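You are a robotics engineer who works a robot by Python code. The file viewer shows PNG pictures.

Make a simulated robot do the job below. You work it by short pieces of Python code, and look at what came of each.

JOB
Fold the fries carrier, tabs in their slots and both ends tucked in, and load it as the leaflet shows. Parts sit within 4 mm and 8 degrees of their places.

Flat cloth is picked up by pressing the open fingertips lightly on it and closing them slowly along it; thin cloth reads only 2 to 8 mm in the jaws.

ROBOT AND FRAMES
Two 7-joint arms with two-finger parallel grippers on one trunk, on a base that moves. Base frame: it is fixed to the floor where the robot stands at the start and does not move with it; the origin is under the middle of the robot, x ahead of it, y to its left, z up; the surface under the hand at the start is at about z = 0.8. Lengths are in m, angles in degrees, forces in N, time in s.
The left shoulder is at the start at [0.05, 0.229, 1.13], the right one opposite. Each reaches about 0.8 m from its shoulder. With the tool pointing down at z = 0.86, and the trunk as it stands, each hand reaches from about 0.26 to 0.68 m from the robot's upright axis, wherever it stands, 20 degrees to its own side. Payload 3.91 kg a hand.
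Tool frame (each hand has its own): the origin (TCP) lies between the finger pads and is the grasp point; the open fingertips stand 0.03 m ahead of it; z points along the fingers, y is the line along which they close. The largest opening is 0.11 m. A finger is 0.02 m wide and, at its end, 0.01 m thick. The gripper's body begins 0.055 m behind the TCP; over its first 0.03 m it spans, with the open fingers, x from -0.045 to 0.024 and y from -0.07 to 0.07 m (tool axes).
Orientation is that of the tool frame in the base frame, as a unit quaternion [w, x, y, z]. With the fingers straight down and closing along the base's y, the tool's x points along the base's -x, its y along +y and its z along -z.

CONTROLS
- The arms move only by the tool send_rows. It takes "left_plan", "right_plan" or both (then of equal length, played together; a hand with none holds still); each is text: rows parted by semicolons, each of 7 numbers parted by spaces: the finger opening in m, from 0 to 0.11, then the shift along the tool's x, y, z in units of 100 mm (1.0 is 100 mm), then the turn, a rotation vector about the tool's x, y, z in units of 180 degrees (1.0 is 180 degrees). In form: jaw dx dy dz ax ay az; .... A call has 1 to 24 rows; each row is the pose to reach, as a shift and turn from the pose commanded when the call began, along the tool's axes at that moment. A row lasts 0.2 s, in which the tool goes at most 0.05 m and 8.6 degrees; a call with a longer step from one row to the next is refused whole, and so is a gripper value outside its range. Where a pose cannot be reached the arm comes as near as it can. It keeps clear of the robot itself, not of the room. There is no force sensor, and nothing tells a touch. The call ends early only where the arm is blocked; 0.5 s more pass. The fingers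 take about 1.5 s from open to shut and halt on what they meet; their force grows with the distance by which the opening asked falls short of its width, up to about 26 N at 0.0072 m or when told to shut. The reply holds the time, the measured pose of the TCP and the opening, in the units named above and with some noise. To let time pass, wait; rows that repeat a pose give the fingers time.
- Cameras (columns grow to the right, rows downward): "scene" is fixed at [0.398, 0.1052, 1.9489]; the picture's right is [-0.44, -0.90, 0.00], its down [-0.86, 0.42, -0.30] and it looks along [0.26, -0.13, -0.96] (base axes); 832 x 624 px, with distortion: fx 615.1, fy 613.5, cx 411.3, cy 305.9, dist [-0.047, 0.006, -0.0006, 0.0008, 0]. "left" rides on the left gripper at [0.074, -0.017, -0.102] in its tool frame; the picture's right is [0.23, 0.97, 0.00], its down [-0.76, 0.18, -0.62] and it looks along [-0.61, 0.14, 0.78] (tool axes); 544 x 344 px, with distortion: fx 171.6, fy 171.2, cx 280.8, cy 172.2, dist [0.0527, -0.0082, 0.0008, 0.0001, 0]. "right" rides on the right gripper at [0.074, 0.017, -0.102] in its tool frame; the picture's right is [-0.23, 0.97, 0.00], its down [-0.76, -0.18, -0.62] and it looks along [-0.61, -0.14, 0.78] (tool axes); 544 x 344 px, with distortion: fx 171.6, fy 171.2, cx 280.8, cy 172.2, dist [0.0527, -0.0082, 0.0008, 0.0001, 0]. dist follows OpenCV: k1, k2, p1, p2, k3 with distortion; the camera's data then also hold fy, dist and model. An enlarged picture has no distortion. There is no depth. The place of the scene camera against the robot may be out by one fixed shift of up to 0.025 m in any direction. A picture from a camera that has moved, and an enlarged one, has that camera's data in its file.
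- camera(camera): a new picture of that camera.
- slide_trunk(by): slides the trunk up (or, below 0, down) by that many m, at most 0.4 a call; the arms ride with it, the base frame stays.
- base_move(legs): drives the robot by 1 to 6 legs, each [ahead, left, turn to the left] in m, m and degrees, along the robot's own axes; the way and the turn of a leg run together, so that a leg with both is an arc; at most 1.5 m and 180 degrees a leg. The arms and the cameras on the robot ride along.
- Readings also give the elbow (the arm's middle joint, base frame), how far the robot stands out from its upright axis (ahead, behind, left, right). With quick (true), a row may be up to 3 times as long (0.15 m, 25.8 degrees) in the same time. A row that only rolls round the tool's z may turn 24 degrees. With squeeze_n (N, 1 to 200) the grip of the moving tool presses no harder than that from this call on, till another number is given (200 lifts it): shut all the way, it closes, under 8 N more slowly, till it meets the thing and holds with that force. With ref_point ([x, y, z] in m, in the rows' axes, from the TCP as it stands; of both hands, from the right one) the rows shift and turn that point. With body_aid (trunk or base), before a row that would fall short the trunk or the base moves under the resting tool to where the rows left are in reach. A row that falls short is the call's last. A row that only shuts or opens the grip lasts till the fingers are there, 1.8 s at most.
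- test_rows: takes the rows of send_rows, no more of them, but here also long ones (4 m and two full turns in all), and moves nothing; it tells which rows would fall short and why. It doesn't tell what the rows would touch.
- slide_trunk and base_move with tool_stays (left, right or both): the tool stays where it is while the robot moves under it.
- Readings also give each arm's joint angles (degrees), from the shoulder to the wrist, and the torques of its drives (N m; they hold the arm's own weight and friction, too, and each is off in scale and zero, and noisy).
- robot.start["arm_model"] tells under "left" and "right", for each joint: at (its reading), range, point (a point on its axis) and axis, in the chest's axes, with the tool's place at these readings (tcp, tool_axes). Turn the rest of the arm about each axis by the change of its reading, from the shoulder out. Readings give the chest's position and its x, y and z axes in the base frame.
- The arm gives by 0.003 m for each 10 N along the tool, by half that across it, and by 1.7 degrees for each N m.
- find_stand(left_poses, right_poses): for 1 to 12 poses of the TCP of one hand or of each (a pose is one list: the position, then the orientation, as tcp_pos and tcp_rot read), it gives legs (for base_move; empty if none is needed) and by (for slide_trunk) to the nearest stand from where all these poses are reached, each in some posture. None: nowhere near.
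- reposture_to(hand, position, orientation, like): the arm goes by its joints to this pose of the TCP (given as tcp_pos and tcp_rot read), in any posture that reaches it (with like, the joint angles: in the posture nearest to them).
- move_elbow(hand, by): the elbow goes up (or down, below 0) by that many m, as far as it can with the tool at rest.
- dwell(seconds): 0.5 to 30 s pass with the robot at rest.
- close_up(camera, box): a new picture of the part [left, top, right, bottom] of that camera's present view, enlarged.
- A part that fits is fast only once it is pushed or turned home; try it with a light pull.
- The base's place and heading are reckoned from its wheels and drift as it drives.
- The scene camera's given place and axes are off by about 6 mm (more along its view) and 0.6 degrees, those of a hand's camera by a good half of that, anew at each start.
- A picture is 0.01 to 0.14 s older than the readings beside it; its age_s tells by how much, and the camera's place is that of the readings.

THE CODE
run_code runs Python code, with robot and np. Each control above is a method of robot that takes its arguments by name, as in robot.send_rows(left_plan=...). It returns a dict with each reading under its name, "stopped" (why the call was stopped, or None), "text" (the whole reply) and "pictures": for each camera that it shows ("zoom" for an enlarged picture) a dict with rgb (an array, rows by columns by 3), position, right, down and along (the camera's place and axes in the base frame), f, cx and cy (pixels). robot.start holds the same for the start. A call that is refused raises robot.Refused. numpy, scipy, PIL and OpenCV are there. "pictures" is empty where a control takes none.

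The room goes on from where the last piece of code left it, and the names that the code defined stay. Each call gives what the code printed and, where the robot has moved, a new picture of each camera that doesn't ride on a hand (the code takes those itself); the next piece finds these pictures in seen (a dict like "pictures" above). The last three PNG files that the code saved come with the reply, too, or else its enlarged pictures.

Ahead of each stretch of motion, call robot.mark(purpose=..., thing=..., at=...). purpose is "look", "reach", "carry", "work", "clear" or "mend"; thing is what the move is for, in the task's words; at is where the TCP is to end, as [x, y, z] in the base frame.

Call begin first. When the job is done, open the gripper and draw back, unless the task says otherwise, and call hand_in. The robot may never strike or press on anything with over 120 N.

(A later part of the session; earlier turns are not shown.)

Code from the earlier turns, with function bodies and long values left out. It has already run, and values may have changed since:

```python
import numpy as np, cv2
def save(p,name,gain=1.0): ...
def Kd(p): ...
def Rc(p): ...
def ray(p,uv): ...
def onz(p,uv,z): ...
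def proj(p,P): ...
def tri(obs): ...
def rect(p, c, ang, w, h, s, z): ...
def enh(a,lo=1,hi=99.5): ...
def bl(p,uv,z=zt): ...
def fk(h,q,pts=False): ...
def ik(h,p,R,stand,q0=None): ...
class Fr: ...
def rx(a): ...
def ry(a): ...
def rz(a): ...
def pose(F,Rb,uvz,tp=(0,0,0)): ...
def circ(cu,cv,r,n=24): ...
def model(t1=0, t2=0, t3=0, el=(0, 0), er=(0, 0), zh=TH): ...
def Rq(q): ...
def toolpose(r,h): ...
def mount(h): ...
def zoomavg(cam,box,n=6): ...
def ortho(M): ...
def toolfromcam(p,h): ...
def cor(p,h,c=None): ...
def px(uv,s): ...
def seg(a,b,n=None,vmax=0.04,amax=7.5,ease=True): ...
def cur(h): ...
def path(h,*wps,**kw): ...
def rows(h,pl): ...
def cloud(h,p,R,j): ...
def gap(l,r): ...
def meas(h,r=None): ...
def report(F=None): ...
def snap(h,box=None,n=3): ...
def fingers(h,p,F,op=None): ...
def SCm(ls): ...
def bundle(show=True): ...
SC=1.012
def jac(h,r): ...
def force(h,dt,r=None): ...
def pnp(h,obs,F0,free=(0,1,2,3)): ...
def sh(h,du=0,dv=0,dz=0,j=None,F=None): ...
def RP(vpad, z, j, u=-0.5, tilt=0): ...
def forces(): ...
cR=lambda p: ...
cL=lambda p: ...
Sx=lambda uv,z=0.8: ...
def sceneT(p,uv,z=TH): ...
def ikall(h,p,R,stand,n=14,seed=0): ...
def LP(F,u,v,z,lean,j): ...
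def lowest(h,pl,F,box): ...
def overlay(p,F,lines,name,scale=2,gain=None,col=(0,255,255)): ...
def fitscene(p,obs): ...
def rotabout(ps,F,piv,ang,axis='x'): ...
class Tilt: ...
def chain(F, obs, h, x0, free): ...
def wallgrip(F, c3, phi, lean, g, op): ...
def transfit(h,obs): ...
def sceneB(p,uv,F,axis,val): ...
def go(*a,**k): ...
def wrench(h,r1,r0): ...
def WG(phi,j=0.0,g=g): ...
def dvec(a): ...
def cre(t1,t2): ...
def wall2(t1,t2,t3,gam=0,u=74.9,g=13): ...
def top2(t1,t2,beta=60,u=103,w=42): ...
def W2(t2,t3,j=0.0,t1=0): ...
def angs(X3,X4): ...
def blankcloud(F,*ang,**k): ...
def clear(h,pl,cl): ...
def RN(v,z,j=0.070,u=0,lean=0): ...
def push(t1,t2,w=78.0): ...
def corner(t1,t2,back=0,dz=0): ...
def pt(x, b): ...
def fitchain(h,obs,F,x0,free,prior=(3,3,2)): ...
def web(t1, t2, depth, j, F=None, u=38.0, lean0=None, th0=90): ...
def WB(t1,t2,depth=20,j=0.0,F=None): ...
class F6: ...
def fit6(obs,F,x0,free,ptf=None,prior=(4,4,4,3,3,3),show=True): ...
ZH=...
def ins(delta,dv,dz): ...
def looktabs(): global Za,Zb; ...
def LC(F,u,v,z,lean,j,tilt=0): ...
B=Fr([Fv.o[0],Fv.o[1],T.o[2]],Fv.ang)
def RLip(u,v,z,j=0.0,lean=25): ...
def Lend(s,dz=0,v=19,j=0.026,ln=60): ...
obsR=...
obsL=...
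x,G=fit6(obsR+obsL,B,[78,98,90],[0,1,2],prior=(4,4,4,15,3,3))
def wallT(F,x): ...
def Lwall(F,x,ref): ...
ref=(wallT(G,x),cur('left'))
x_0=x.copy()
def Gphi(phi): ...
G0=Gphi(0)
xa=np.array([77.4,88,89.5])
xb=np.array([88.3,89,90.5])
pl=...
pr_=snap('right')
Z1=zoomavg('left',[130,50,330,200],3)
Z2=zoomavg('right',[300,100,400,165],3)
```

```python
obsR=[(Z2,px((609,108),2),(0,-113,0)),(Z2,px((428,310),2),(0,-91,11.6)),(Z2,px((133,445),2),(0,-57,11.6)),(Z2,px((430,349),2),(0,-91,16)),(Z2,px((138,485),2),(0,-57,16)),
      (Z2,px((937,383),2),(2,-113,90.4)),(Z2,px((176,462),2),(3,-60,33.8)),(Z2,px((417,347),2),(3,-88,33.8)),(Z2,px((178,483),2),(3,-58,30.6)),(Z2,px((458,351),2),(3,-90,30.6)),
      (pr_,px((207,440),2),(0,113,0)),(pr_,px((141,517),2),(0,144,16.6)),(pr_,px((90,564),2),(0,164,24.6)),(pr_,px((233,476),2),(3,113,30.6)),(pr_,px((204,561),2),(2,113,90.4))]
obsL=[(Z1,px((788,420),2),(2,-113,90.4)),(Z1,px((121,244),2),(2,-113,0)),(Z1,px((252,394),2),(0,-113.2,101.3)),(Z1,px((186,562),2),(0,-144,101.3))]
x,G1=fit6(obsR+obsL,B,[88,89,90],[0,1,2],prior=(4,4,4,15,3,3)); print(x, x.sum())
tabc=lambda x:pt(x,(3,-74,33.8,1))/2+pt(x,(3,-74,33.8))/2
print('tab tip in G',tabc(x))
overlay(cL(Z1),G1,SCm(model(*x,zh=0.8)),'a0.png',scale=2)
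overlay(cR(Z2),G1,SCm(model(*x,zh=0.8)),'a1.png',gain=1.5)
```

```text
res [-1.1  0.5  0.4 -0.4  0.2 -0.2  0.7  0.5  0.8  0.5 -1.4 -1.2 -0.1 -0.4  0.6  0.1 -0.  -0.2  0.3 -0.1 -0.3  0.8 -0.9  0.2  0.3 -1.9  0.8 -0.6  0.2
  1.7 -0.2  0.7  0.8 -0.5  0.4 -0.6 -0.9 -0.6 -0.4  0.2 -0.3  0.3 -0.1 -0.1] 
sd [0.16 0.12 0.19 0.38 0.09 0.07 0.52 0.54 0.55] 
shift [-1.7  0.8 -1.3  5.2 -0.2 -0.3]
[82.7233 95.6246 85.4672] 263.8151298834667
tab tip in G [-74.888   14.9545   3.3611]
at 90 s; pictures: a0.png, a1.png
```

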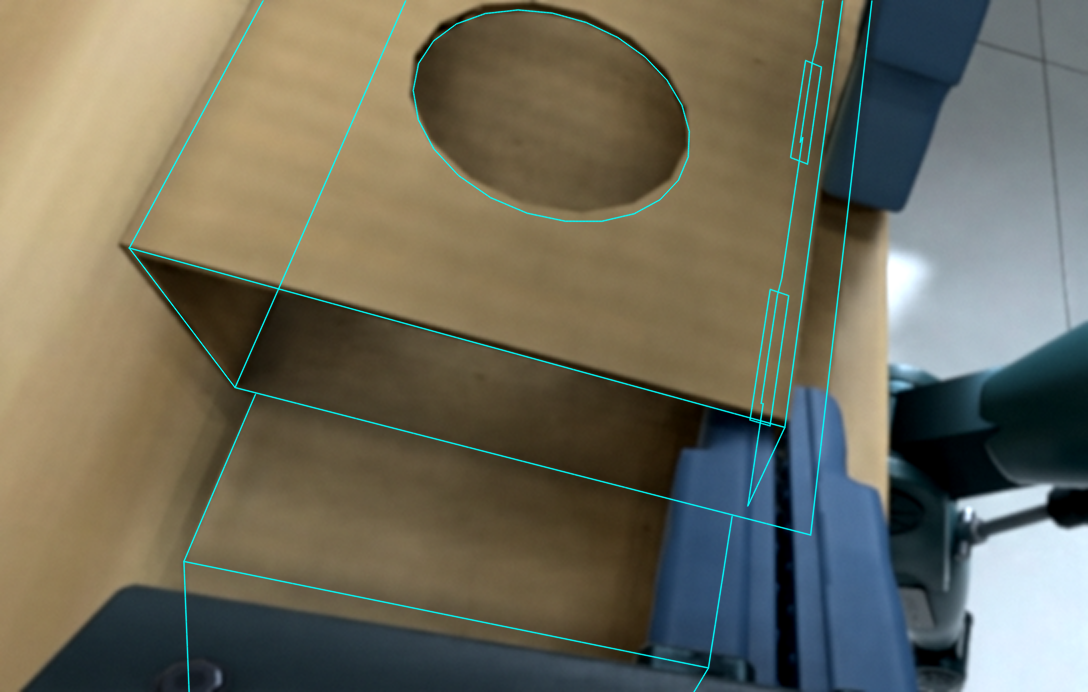

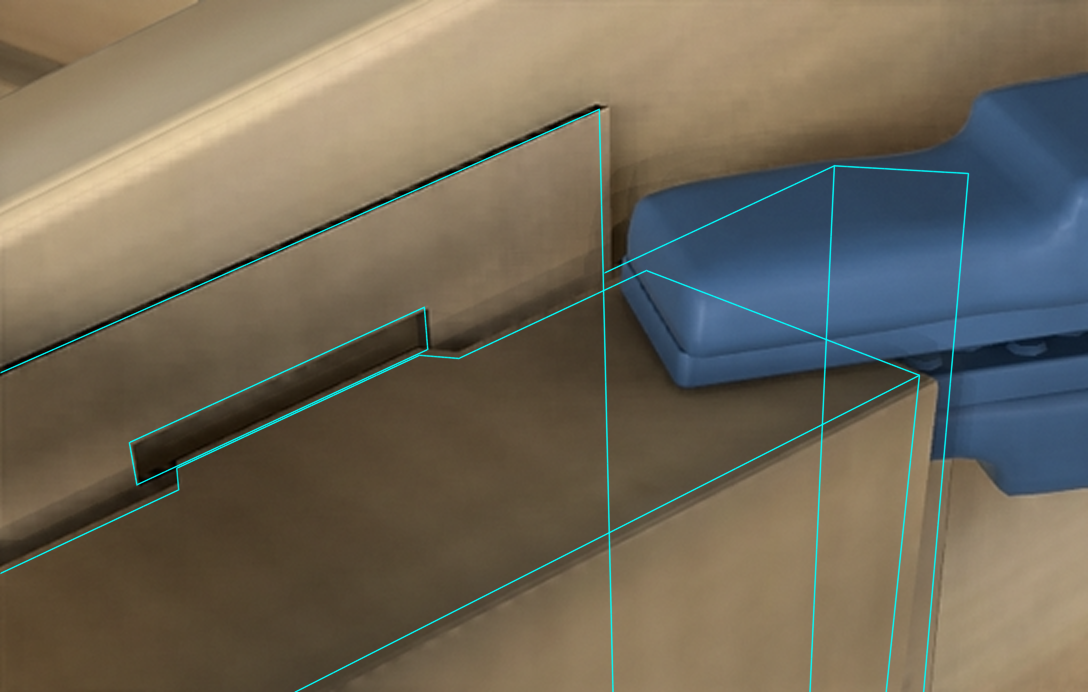

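```python
ref=(wallT(G1,x),cur('left')); x_0=x.copy()
xa=np.array([82.7,87.5,87.5]); xb=np.array([89.3,89.3,90.3])
print(tabc(xa),tabc(xb))
pl=[Lwall(G1,x_0+(xa-x_0)*k,ref) for k in (0.25,0.7,1)]+[Lwall(G1,xa+(xb-xa)*k,ref) for k in (0.2,0.55,0.85,1)]
print([np.round(B.inv(p[0]),1) for p in pl], lowest('left',pl,B,(-500,-140,-200,300)))
r8=go(left=pl)
pr_=snap('right'); pr_['cam']='right'; overlay(cR(pr_),B,[],'r.png')
Z1=zoomavg('left',[130,50,330,200],3); overlay(cL(Z1),B,[],'a0.png',scale=2)
Z2=zoomavg('right',[300,100,400,165],3); overlay(cR(Z2),B,[],'a1.png',gain=1.5)
```

```text
[-74.888   12.6636  16.8795] [-74.888   14.0577   3.0389]
[array([-131.1,   17.6,   36.4]), array([-131.1,   17.5,   42.2]), array([-131.1,   17.6,   46.1]), array([-131.1,   16.8,   43.5]), array([-131.1,   15.6,   38.8]), array([-131.1,   14.7,   34.8]), array([-131.1,   14.3,   32.8])] 18.02618829784297
t 91.9
left tcp [-131.    14.2   32.9] err [ 0.1 -0.1  0.1] rot [-0.06 -0.18  0.3 ] open 0.0009 q [64.1, 70.4, -105.5, 124.7, -47.9, 21.2, -89.0]
right tcp [-11.9   0.3  30.8] err [-0.3  1.6 10.7] rot [0.46 0.87 0.42] open 0.0001 q [98.6, 22.3, -125.9, 126.9, -115.7, 34.9, -67.5]
at 92 s; pictures: scene, r.png, a0.png, a1.png
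```

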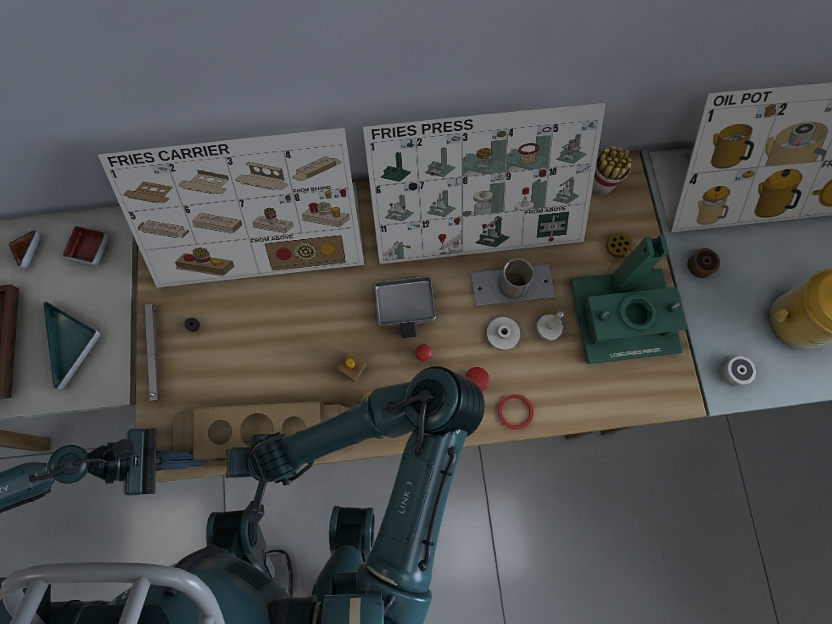

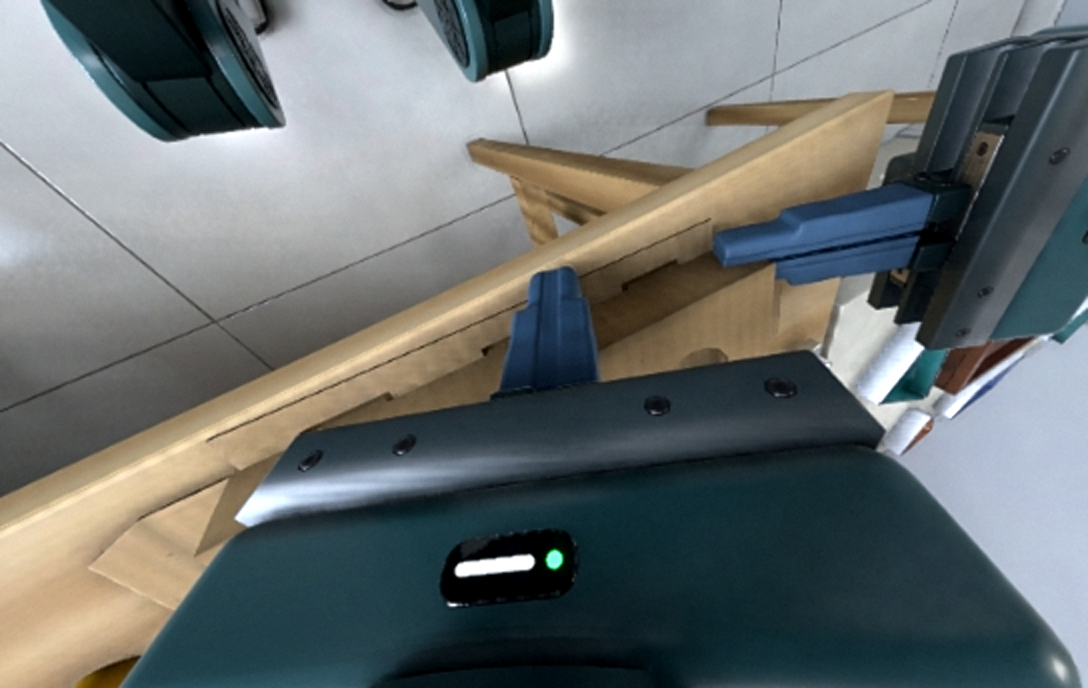

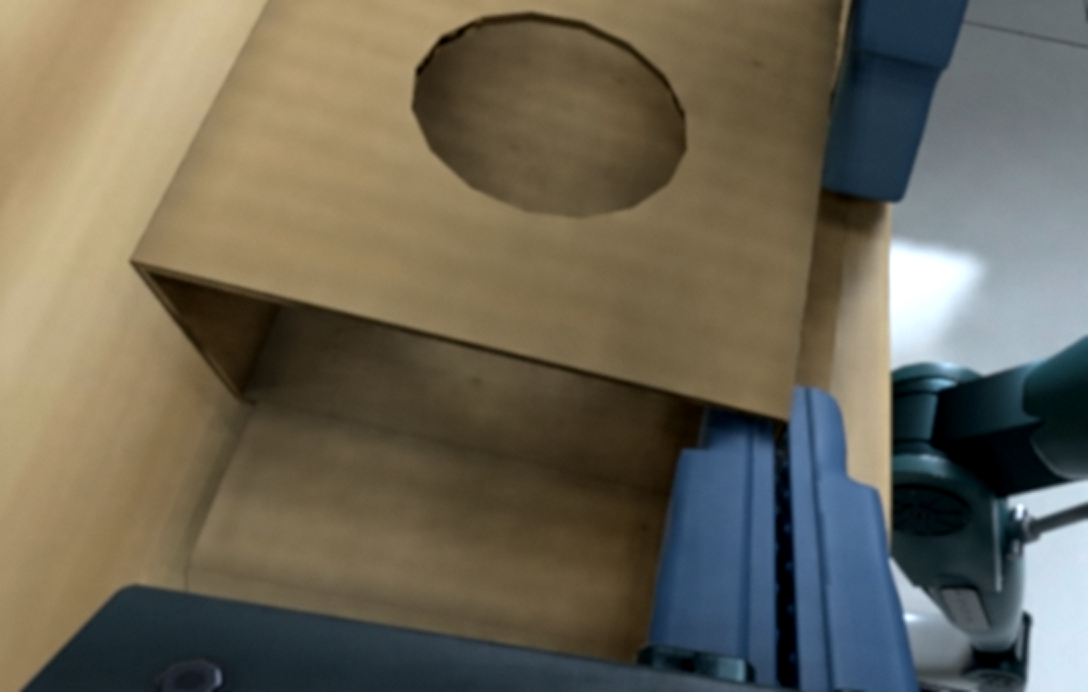

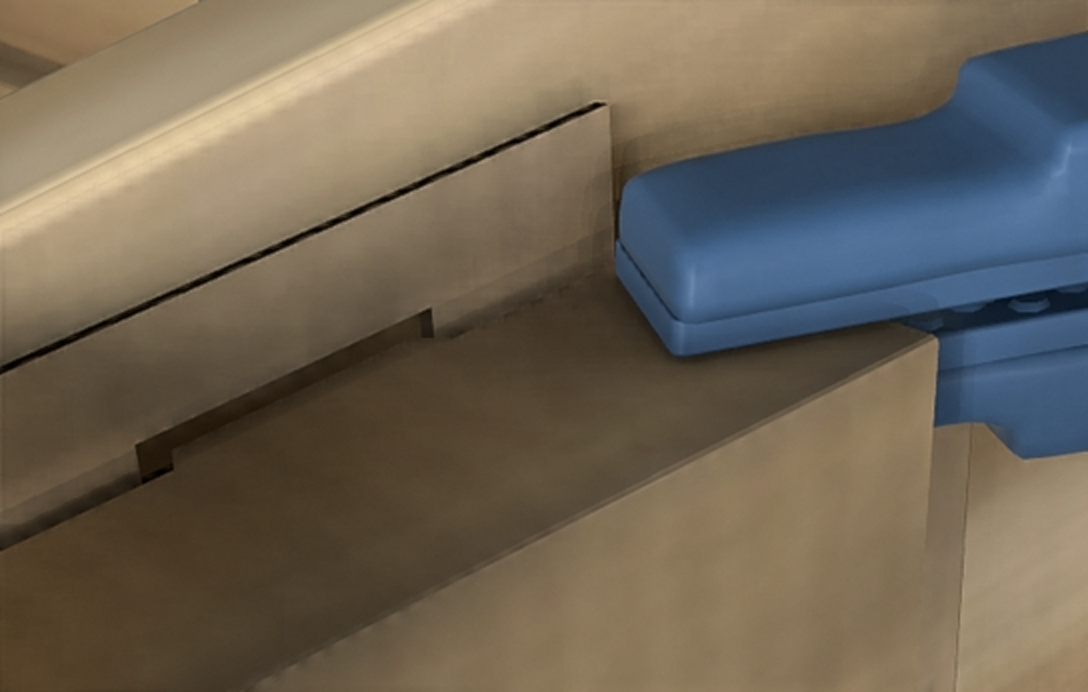

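```python
obsR=[(Z2,px((609,106),2),(0,-113,0)),(Z2,px((431,307),2),(0,-91,11.6)),(Z2,px((135,444),2),(0,-57,11.6)),(Z2,px((142,484),2),(0,-57,16)),
      (Z2,px((936,338),2),(2,-113,90.4)),(Z2,px((172,451),2),(3,-60,33.8)),(Z2,px((415,335),2),(3,-88,33.8)),(Z2,px((173,470),2),(3,-58,30.6)),(Z2,px((452,339),2),(3,-90,30.6)),
      (pr_,px((207,440),2),(0,113,0)),(pr_,px((138,519),2),(0,144,16.6)),(pr_,px((88,567),2),(0,164,24.6)),(pr_,px((229,476),2),(3,113,30.6)),(pr_,px((194,555),2),(2,113,90.4))]
obsL=[(Z1,px((788,420),2),(2,-113,90.4)),(Z1,px((131,260),2),(2,-113,0)),(Z1,px((254,404),2),(0,-113.2,101.3)),(Z1,px((187,567),2),(0,-144,101.3))]
x,G2=fit6(obsR+obsL,B,[88,89,90],[0,1,2],prior=(4,4,4,15,3,3)); print(x, x.sum())
print('tab tip in G',tabc(x))
overlay(cL(Z1),G2,SCm(model(*x,zh=0.8)),'a0.png',scale=2)
overlay(cR(Z2),G2,SCm(model(*x,zh=0.8)),'a1.png',gain=1.5)
```

```text
res [-1.5  0.2  0.1 -0.  -0.  -0.1  0.4  0.7 -0.6 -0.4 -0.1 -0.3  0.1  0.4  0.1 -0.3  0.9 -0.5 -1.2  1.2  0.8  0.3 -0.8 -1.4  2.8 -3.3 -0.8  2.8 -0.1
  1.1  0.8 -0.4  0.3 -0.8 -0.6 -0.3 -0.4  0.2 -0.3  0.5 -0.1 -0.1] 
sd [0.16 0.13 0.2  0.38 0.1  0.07 0.51 0.53 0.54] 
shift [-1.5  0.7 -1.2  7.5 -0.2 -0.2]
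[86.218  92.6412 87.2018] 266.0610766542239
tab tip in G [-74.888   14.1938   2.6276]
at 92 s; pictures: a0.png, a1.png
```

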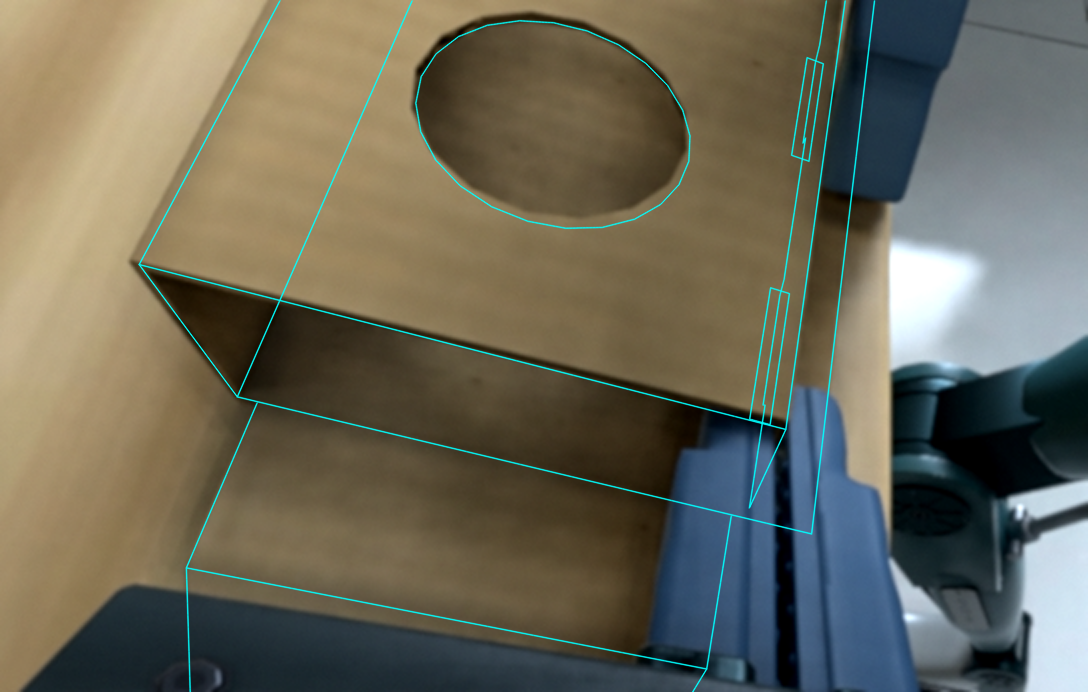

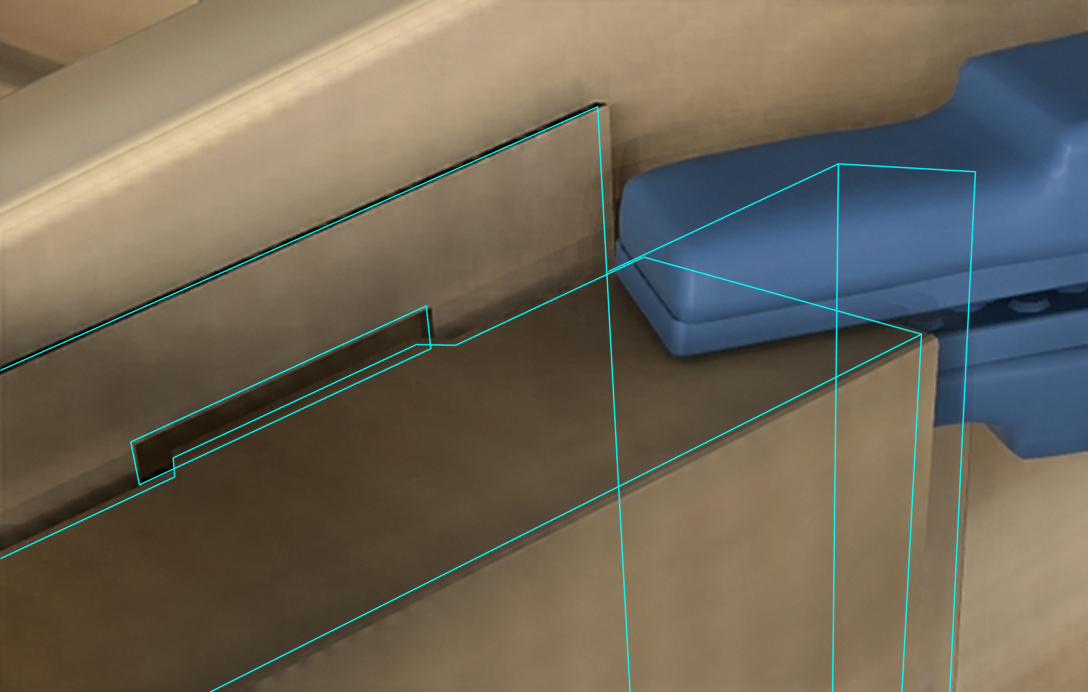

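```python
ref=(wallT(G2,x),cur('left')); x_0=x.copy()
xa=np.array([86.2,87.5,88.8]); xb=np.array([91.0,88.0,91.5])
print(tabc(xa),tabc(xb),'top edge',B.inv(G2.P(*pt(xb,(3,0,0)))))
pl=[Lwall(G2,x_0+(xa-x_0)*k,ref) for k in (0.4,1)]+[Lwall(G2,xa+(xb-xa)*k,ref) for k in (0.25,0.7,1)]
Rp=rotabout(RLip(-18,8.7,-15,0,25),B,(-18,8.7,-15),3.0)
r9=go(left=pl,right=path('right',Rp+(3,),ease=False))
pr_=snap('right'); pr_['cam']='right'; overlay(cR(pr_),B,[],'r.png')
Z1=zoomavg('left',[130,50,330,200],3); overlay(cL(Z1),B,[],'a0.png',scale=2)
Z2=zoomavg('right',[300,100,400,165],3); overlay(cR(Z2),B,[],'a1.png',gain=1.5)
```

```text
[-74.888   12.6239  11.0565] [-74.888   13.9847   2.3927] top edge [-1.6108  8.7432 36.7275]
t 93.3
left tcp [-129.9   11.2   32.5] err [ 1.2 -0.6  0.1] rot [ 0.04 -0.15  0.  ] open 0.0009 q [62.3, 71.4, -104.8, 126.2, -49.9, 18.3, -92.2]
right tcp [-12.6  -1.4  31.4] err [-1.   1.4 16.8] rot [0.41 0.77 0.13] open 0.0001 q [97.2, 22.7, -124.9, 128.7, -122.3, 38.1, -63.1]
at 93 s; pictures: scene, r.png, a0.png, a1.png
```

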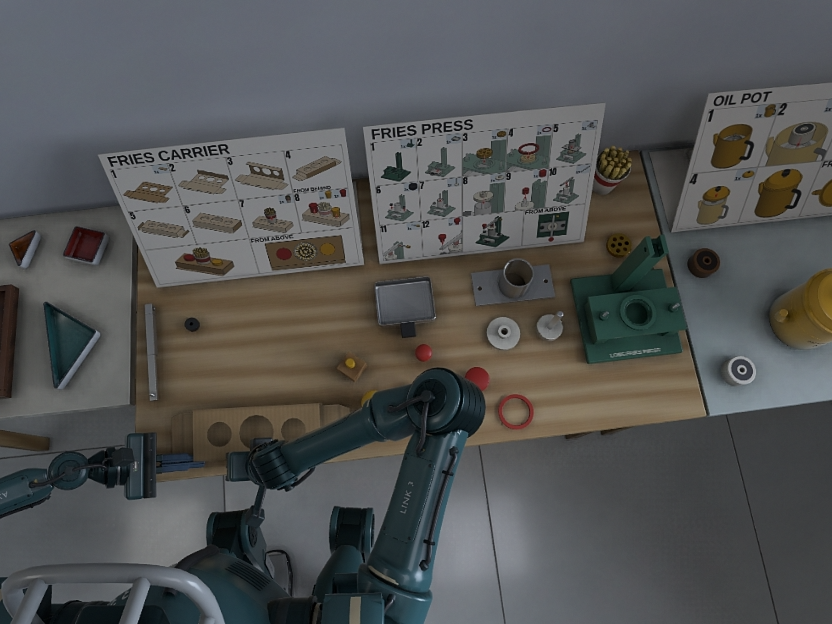

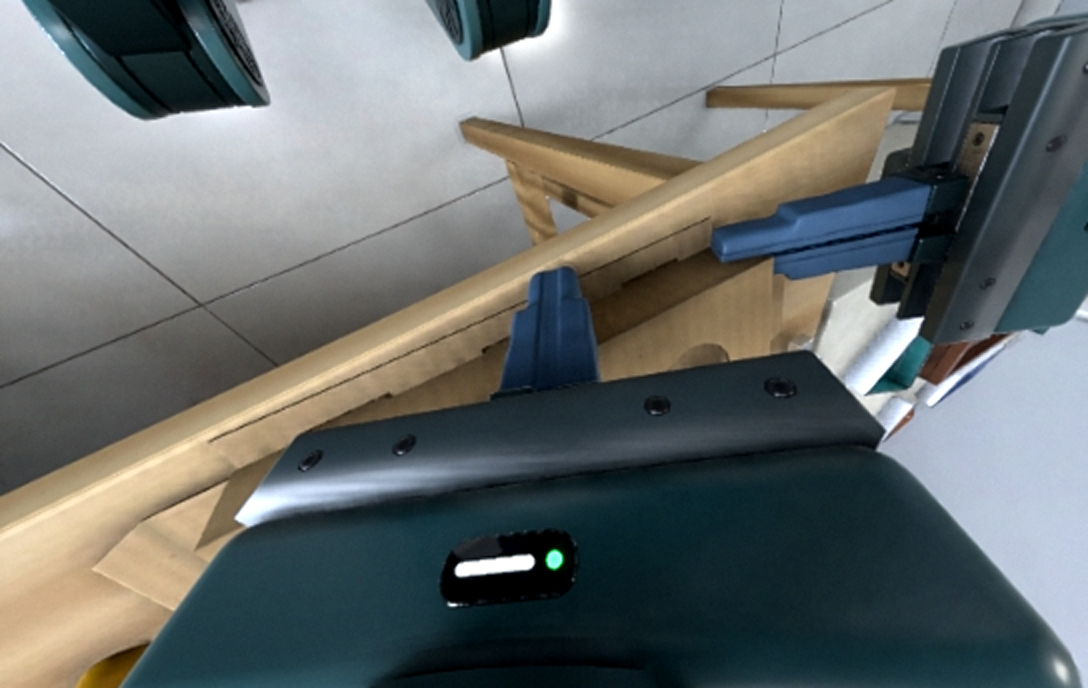

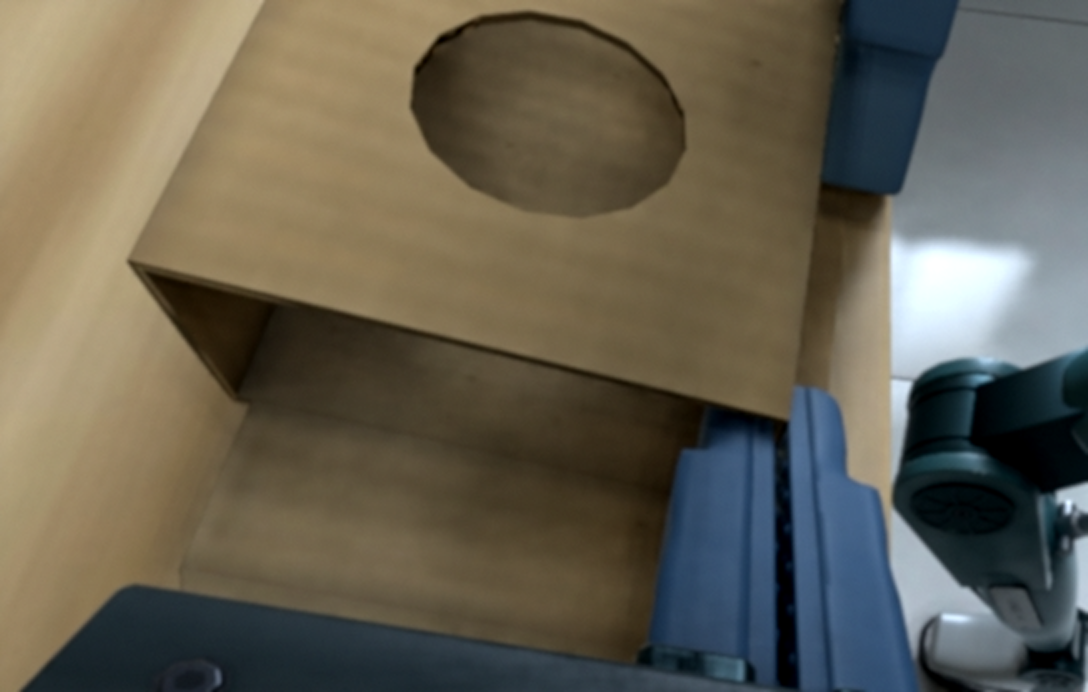

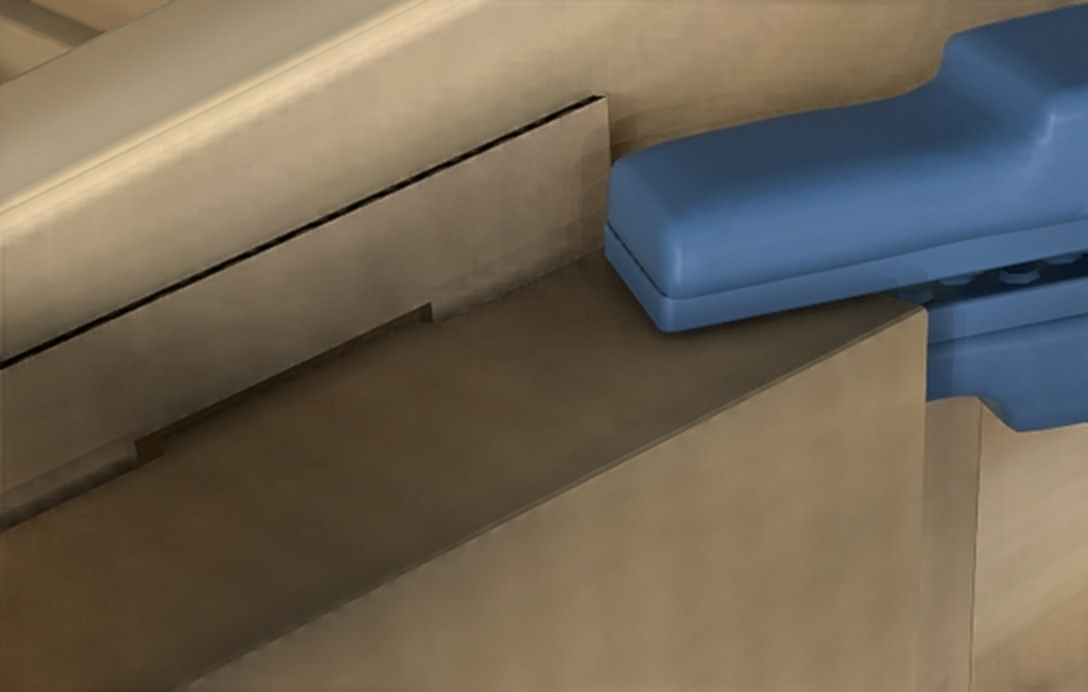

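```python
obsR=[(Z2,px((607,98),2),(0,-113,0)),(Z2,px((431,302),2),(0,-91,11.6)),(Z2,px((133,440),2),(0,-57,11.6)),
      (Z2,px((925,308),2),(2,-113,90.4)),(Z2,px((162,439),2),(3,-60,33.8)),(Z2,px((162,455),2),(3,-58,30.6)),(Z2,px((440,321),2),(3,-90,30.6)),
      (pr_,px((209,441),2),(0,113,0)),(pr_,px((141,521),2),(0,144,16.6)),(pr_,px((92,569),2),(0,164,24.6)),(pr_,px((231,475),2),(3,113,30.6)),(pr_,px((195,548),2),(2,113,90.4))]
obsL=[(Z1,px((788,420),2),(2,-113,90.4)),(Z1,px((129,260),2),(2,-113,0)),(Z1,px((248,404),2),(0,-113.2,101.3)),(Z1,px((180,566),2),(0,-144,101.3))]
x,G3=fit6(obsR+obsL,B,[88,89,90],[0,1,2],prior=(4,4,4,15,3,3)); print(x, x.sum())
print('tab tip in G',tabc(x))
overlay(cL(Z1),G3,SCm(model(*x,zh=0.8)),'a0.png',scale=2)
overlay(cR(Z2),G3,SCm(model(*x,zh=0.8)),'a1.png',gain=1.5)
```

```text
res [-1.6  0.3  0.2 -0.2  0.5  0.1 -1.  -0.6 -0.1 -0.3  0.3  0.2  1.2  0.4 -0.5  1.6  1.1  0.1 -1.2 -1.1  3.7 -5.5 -1.6  4.1 -0.5  1.1  1.3 -0.6  0.7
 -1.3  0.1 -0.5 -0.3  0.4 -0.4  0.8 -0.1 -0.1] 
sd [0.16 0.14 0.2  0.38 0.1  0.07 0.5  0.52 0.55] 
shift [-1.2  1.4 -1.6 11.8 -0.2 -0.2]
[87.666  92.1682 86.8679] 266.7020795203007
tab tip in G [-74.888   13.6948   1.093 ]
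at 93 s; pictures: a0.png, a1.png
```

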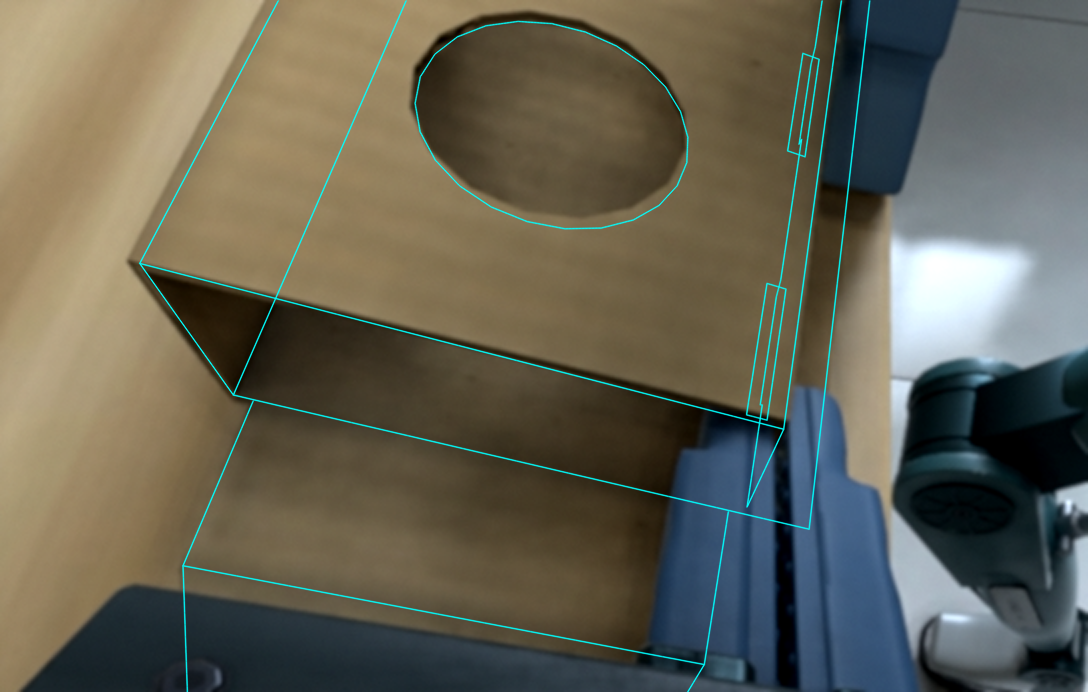

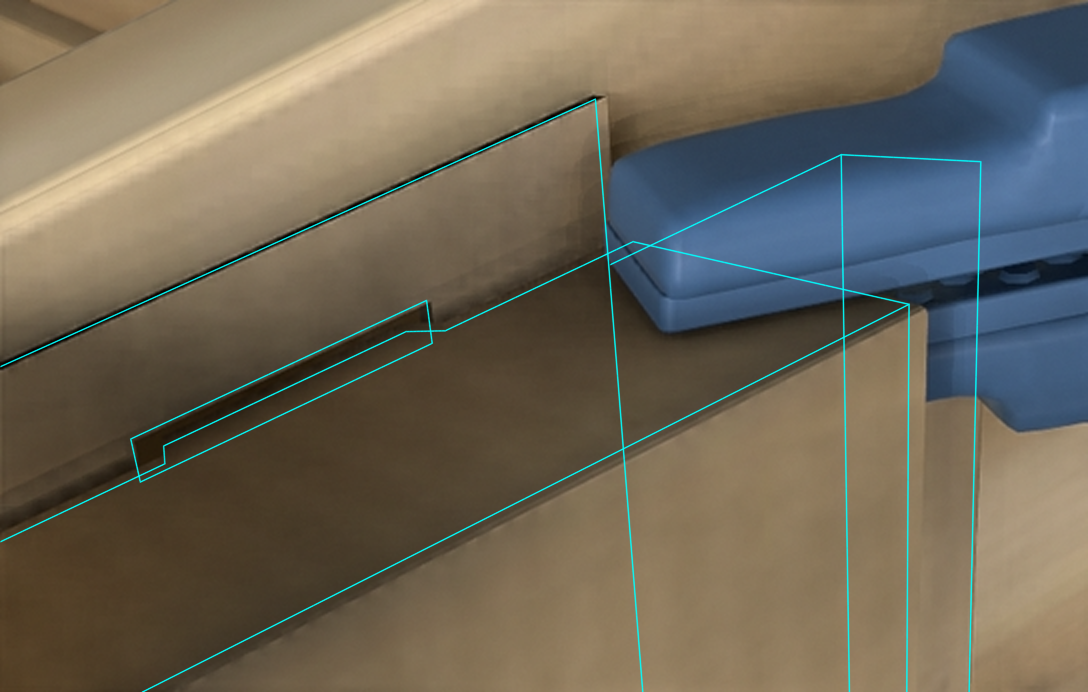

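```python
ref=(wallT(G3,x),cur('left')); x_0=x.copy()
xb=np.array([88.6,92.0,86.9]); print(tabc(xb))
def Gp(phi,dz=0): return F6(G3.P(0,0,0)+np.array([0,0,dz/1000]),G3.M@rx(phi-11.8))
pl=[Lwall(Gp(11.8),xb,ref)]+[Lwall(Gp(11.8*(1-k),0.6*k),xb,ref) for k in (0.15,0.45,0.8,1)]
pl+=[(pl[-1][0]-np.array([0,0,0.0012]),)+pl[-1][1:]]
print([np.round(B.inv(p[0]),1) for p in pl], lowest('left',pl,B,(-500,-140,-200,300)),lowest('left',pl,B,(-140,0,-200,300)))
Rp=rotabout(RLip(-18,8.7,-4,0,25),B,(-18,8.7,-4),3.0)
robot.mark(purpose='work',thing='fries carrier: push the tabs home in their slots',at=[float(v) for v in pl[-1][0]])
r10=go(left=pl,right=[cur('right')]+path('right',Rp+(4,),ease=False))
pr_=snap('right'); pr_['cam']='right'; overlay(cR(pr_),B,[],'r.png')
Z1=zoomavg('left',[130,50,330,200],3); overlay(cL(Z1),B,[],'a0.png',scale=2)
Z2=zoomavg('right',[300,100,400,165],3); overlay(cR(Z2),B,[],'a1.png',gain=1.5)
```

```text
[-74.888   13.6179  -0.1357]
[array([-131.1,   11.6,   31.2]), array([-131.1,   12.6,   31. ]), array([-131.1,   14.6,   30.4]), array([-131.1,   16.9,   29.6]), array([-131.1,   18.2,   29.1]), array([-131.1,   18.2,   27.9])] 10.069844798834882 3.6065707974149985
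t 94.7
left tcp [-130.4   19.2   28.4] err [0.6 1.  0.5] rot [ 0.19 -0.04  0.14] open 0.0009 q [65.7, 67.9, -107.3, 121.0, -42.9, 24.9, -87.9]
right tcp [-12.8  -1.5  31.7] err [-1.1  1.3  6.1] rot [0.34 0.53 0.14] open 0.0001 q [96.9, 22.2, -125.6, 128.4, -123.6, 37.9, -62.1]
at 95 s; pictures: scene, r.png, a0.png, a1.png
```

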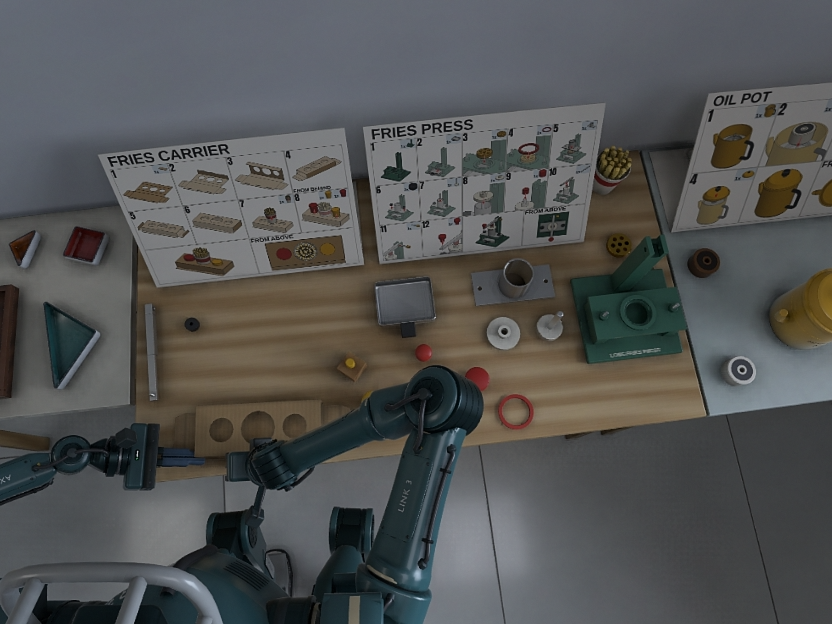

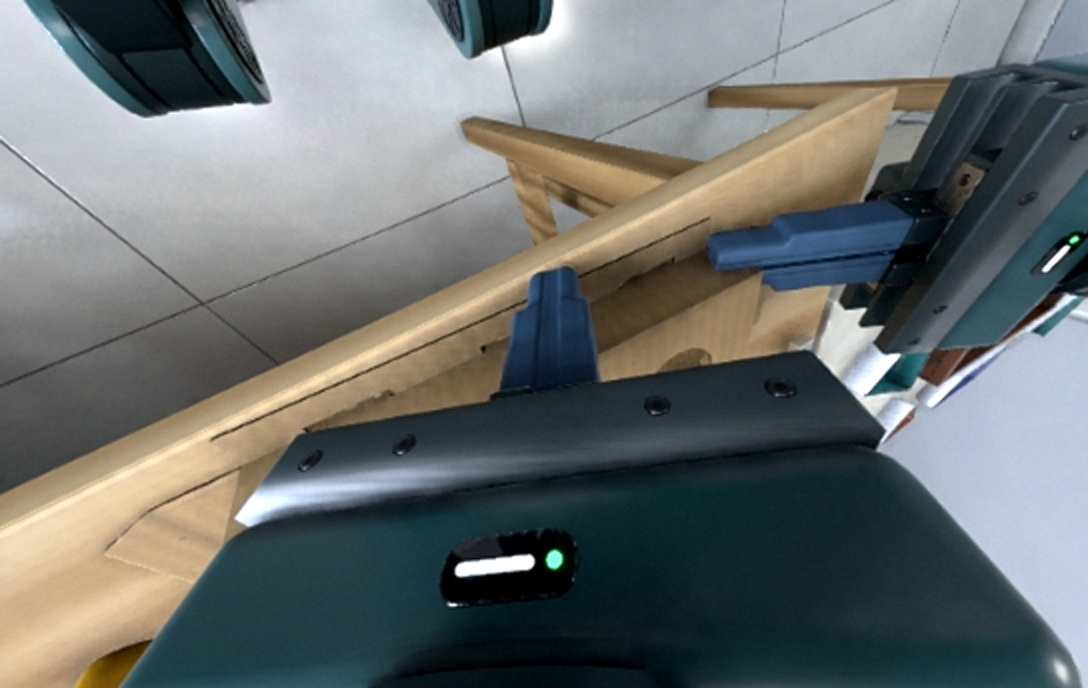

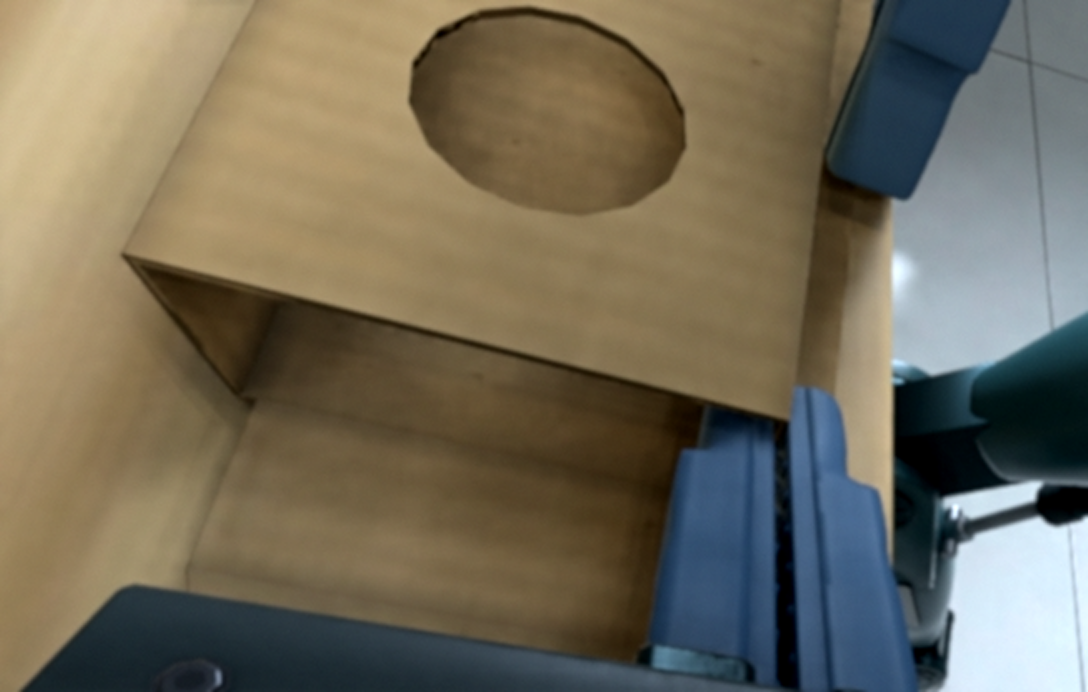

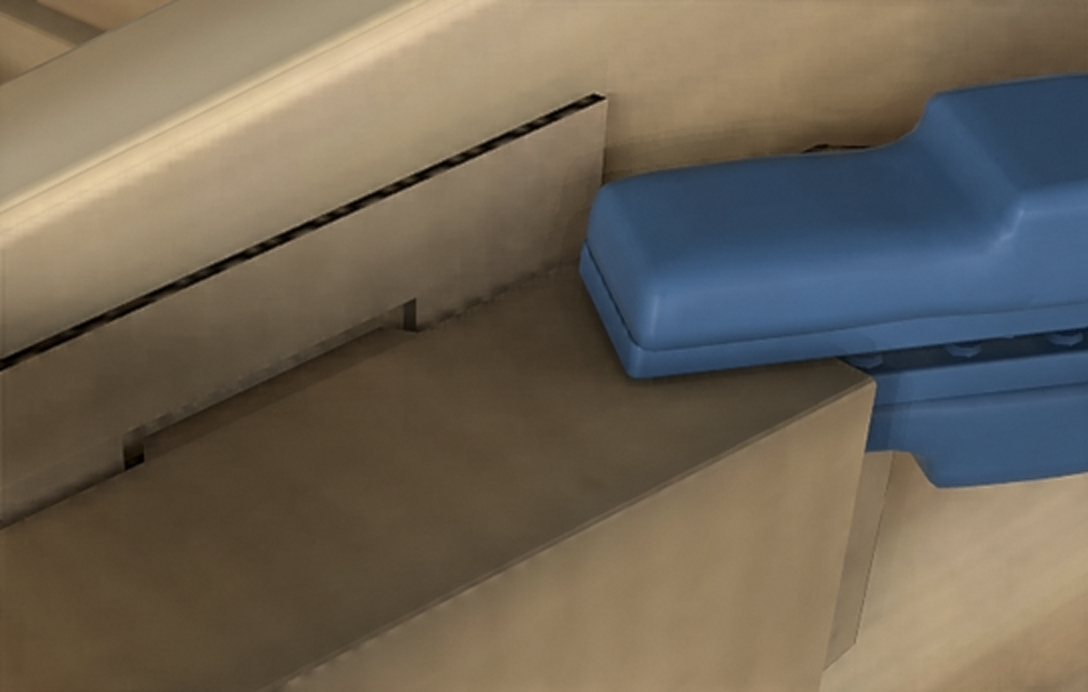

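```python
obsR=[(Z2,px((606,98),2),(0,-113,0)),(Z2,px((415,298),2),(0,-91,11.6)),(Z2,px((122,434),2),(0,-57,11.6)),(Z2,px((124,470),2),(0,-57,16)),
      (Z2,px((875,382),2),(2,-113,90.4)),(Z2,px((144,461),2),(3,-58,30.6)),(Z2,px((420,332),2),(3,-90,30.6)),(Z2,px((856,641),2),(0,-164,93.6)),
      (pr_,px((211,439),2),(0,113,0)),(pr_,px((148,511),2),(0,144,16.6)),(pr_,px((105,555),2),(0,164,24.6)),(pr_,px((240,468),2),(3,113,30.6))]
obsL=[(Z1,px((788,420),2),(2,-113,90.4)),(Z1,px((123,254),2),(2,-113,0)),(Z1,px((254,402),2),(0,-113.2,101.3)),(Z1,px((188,567),2),(0,-144,101.3))]
x,G4=fit6(obsR+obsL,B,[88,89,90],[0,1,2],prior=(4,4,4,15,3,3)); print(x, x.sum())
print('tab tip in G',tabc(x))
overlay(cL(Z1),G4,SCm(model(*x,zh=0.8)),'a0.png',scale=2)
overlay(cR(Z2),G4,SCm(model(*x,zh=0.8)),'a1.png',gain=1.5)
Za=zoomavg('right',[90,170,210,290],3); overlay(cR(Za),G4,SCm(model(*x,zh=0.8)),'a2.png')
```

```text
res [-1.9 -0.2 -0.2 -1.1 -0.5 -0.8  0.3  0.3  0.5  0.3  1.2 -0.4  1.4 -0.9 -1.1  0.7 -0.4  2.9  2.3  1.1 -2.4 -2.2  1.6 -1.1 -0.4 -0.4  0.9 -1.4  0.8
 -1.7 -0.  -1.3 -0.5  0.2 -0.3  0.1 -0.1 -0. ] 
sd [0.17 0.13 0.2  0.29 0.09 0.07 0.61 0.63 0.72] 
shift [-2.   0.7 -1.1  1.  -0.4 -0. ]
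[84.4939 95.3171 85.2486] 265.0595277463607
tab tip in G [-74.888   14.606    1.0711]
at 95 s; pictures: a0.png, a1.png, a2.png
```

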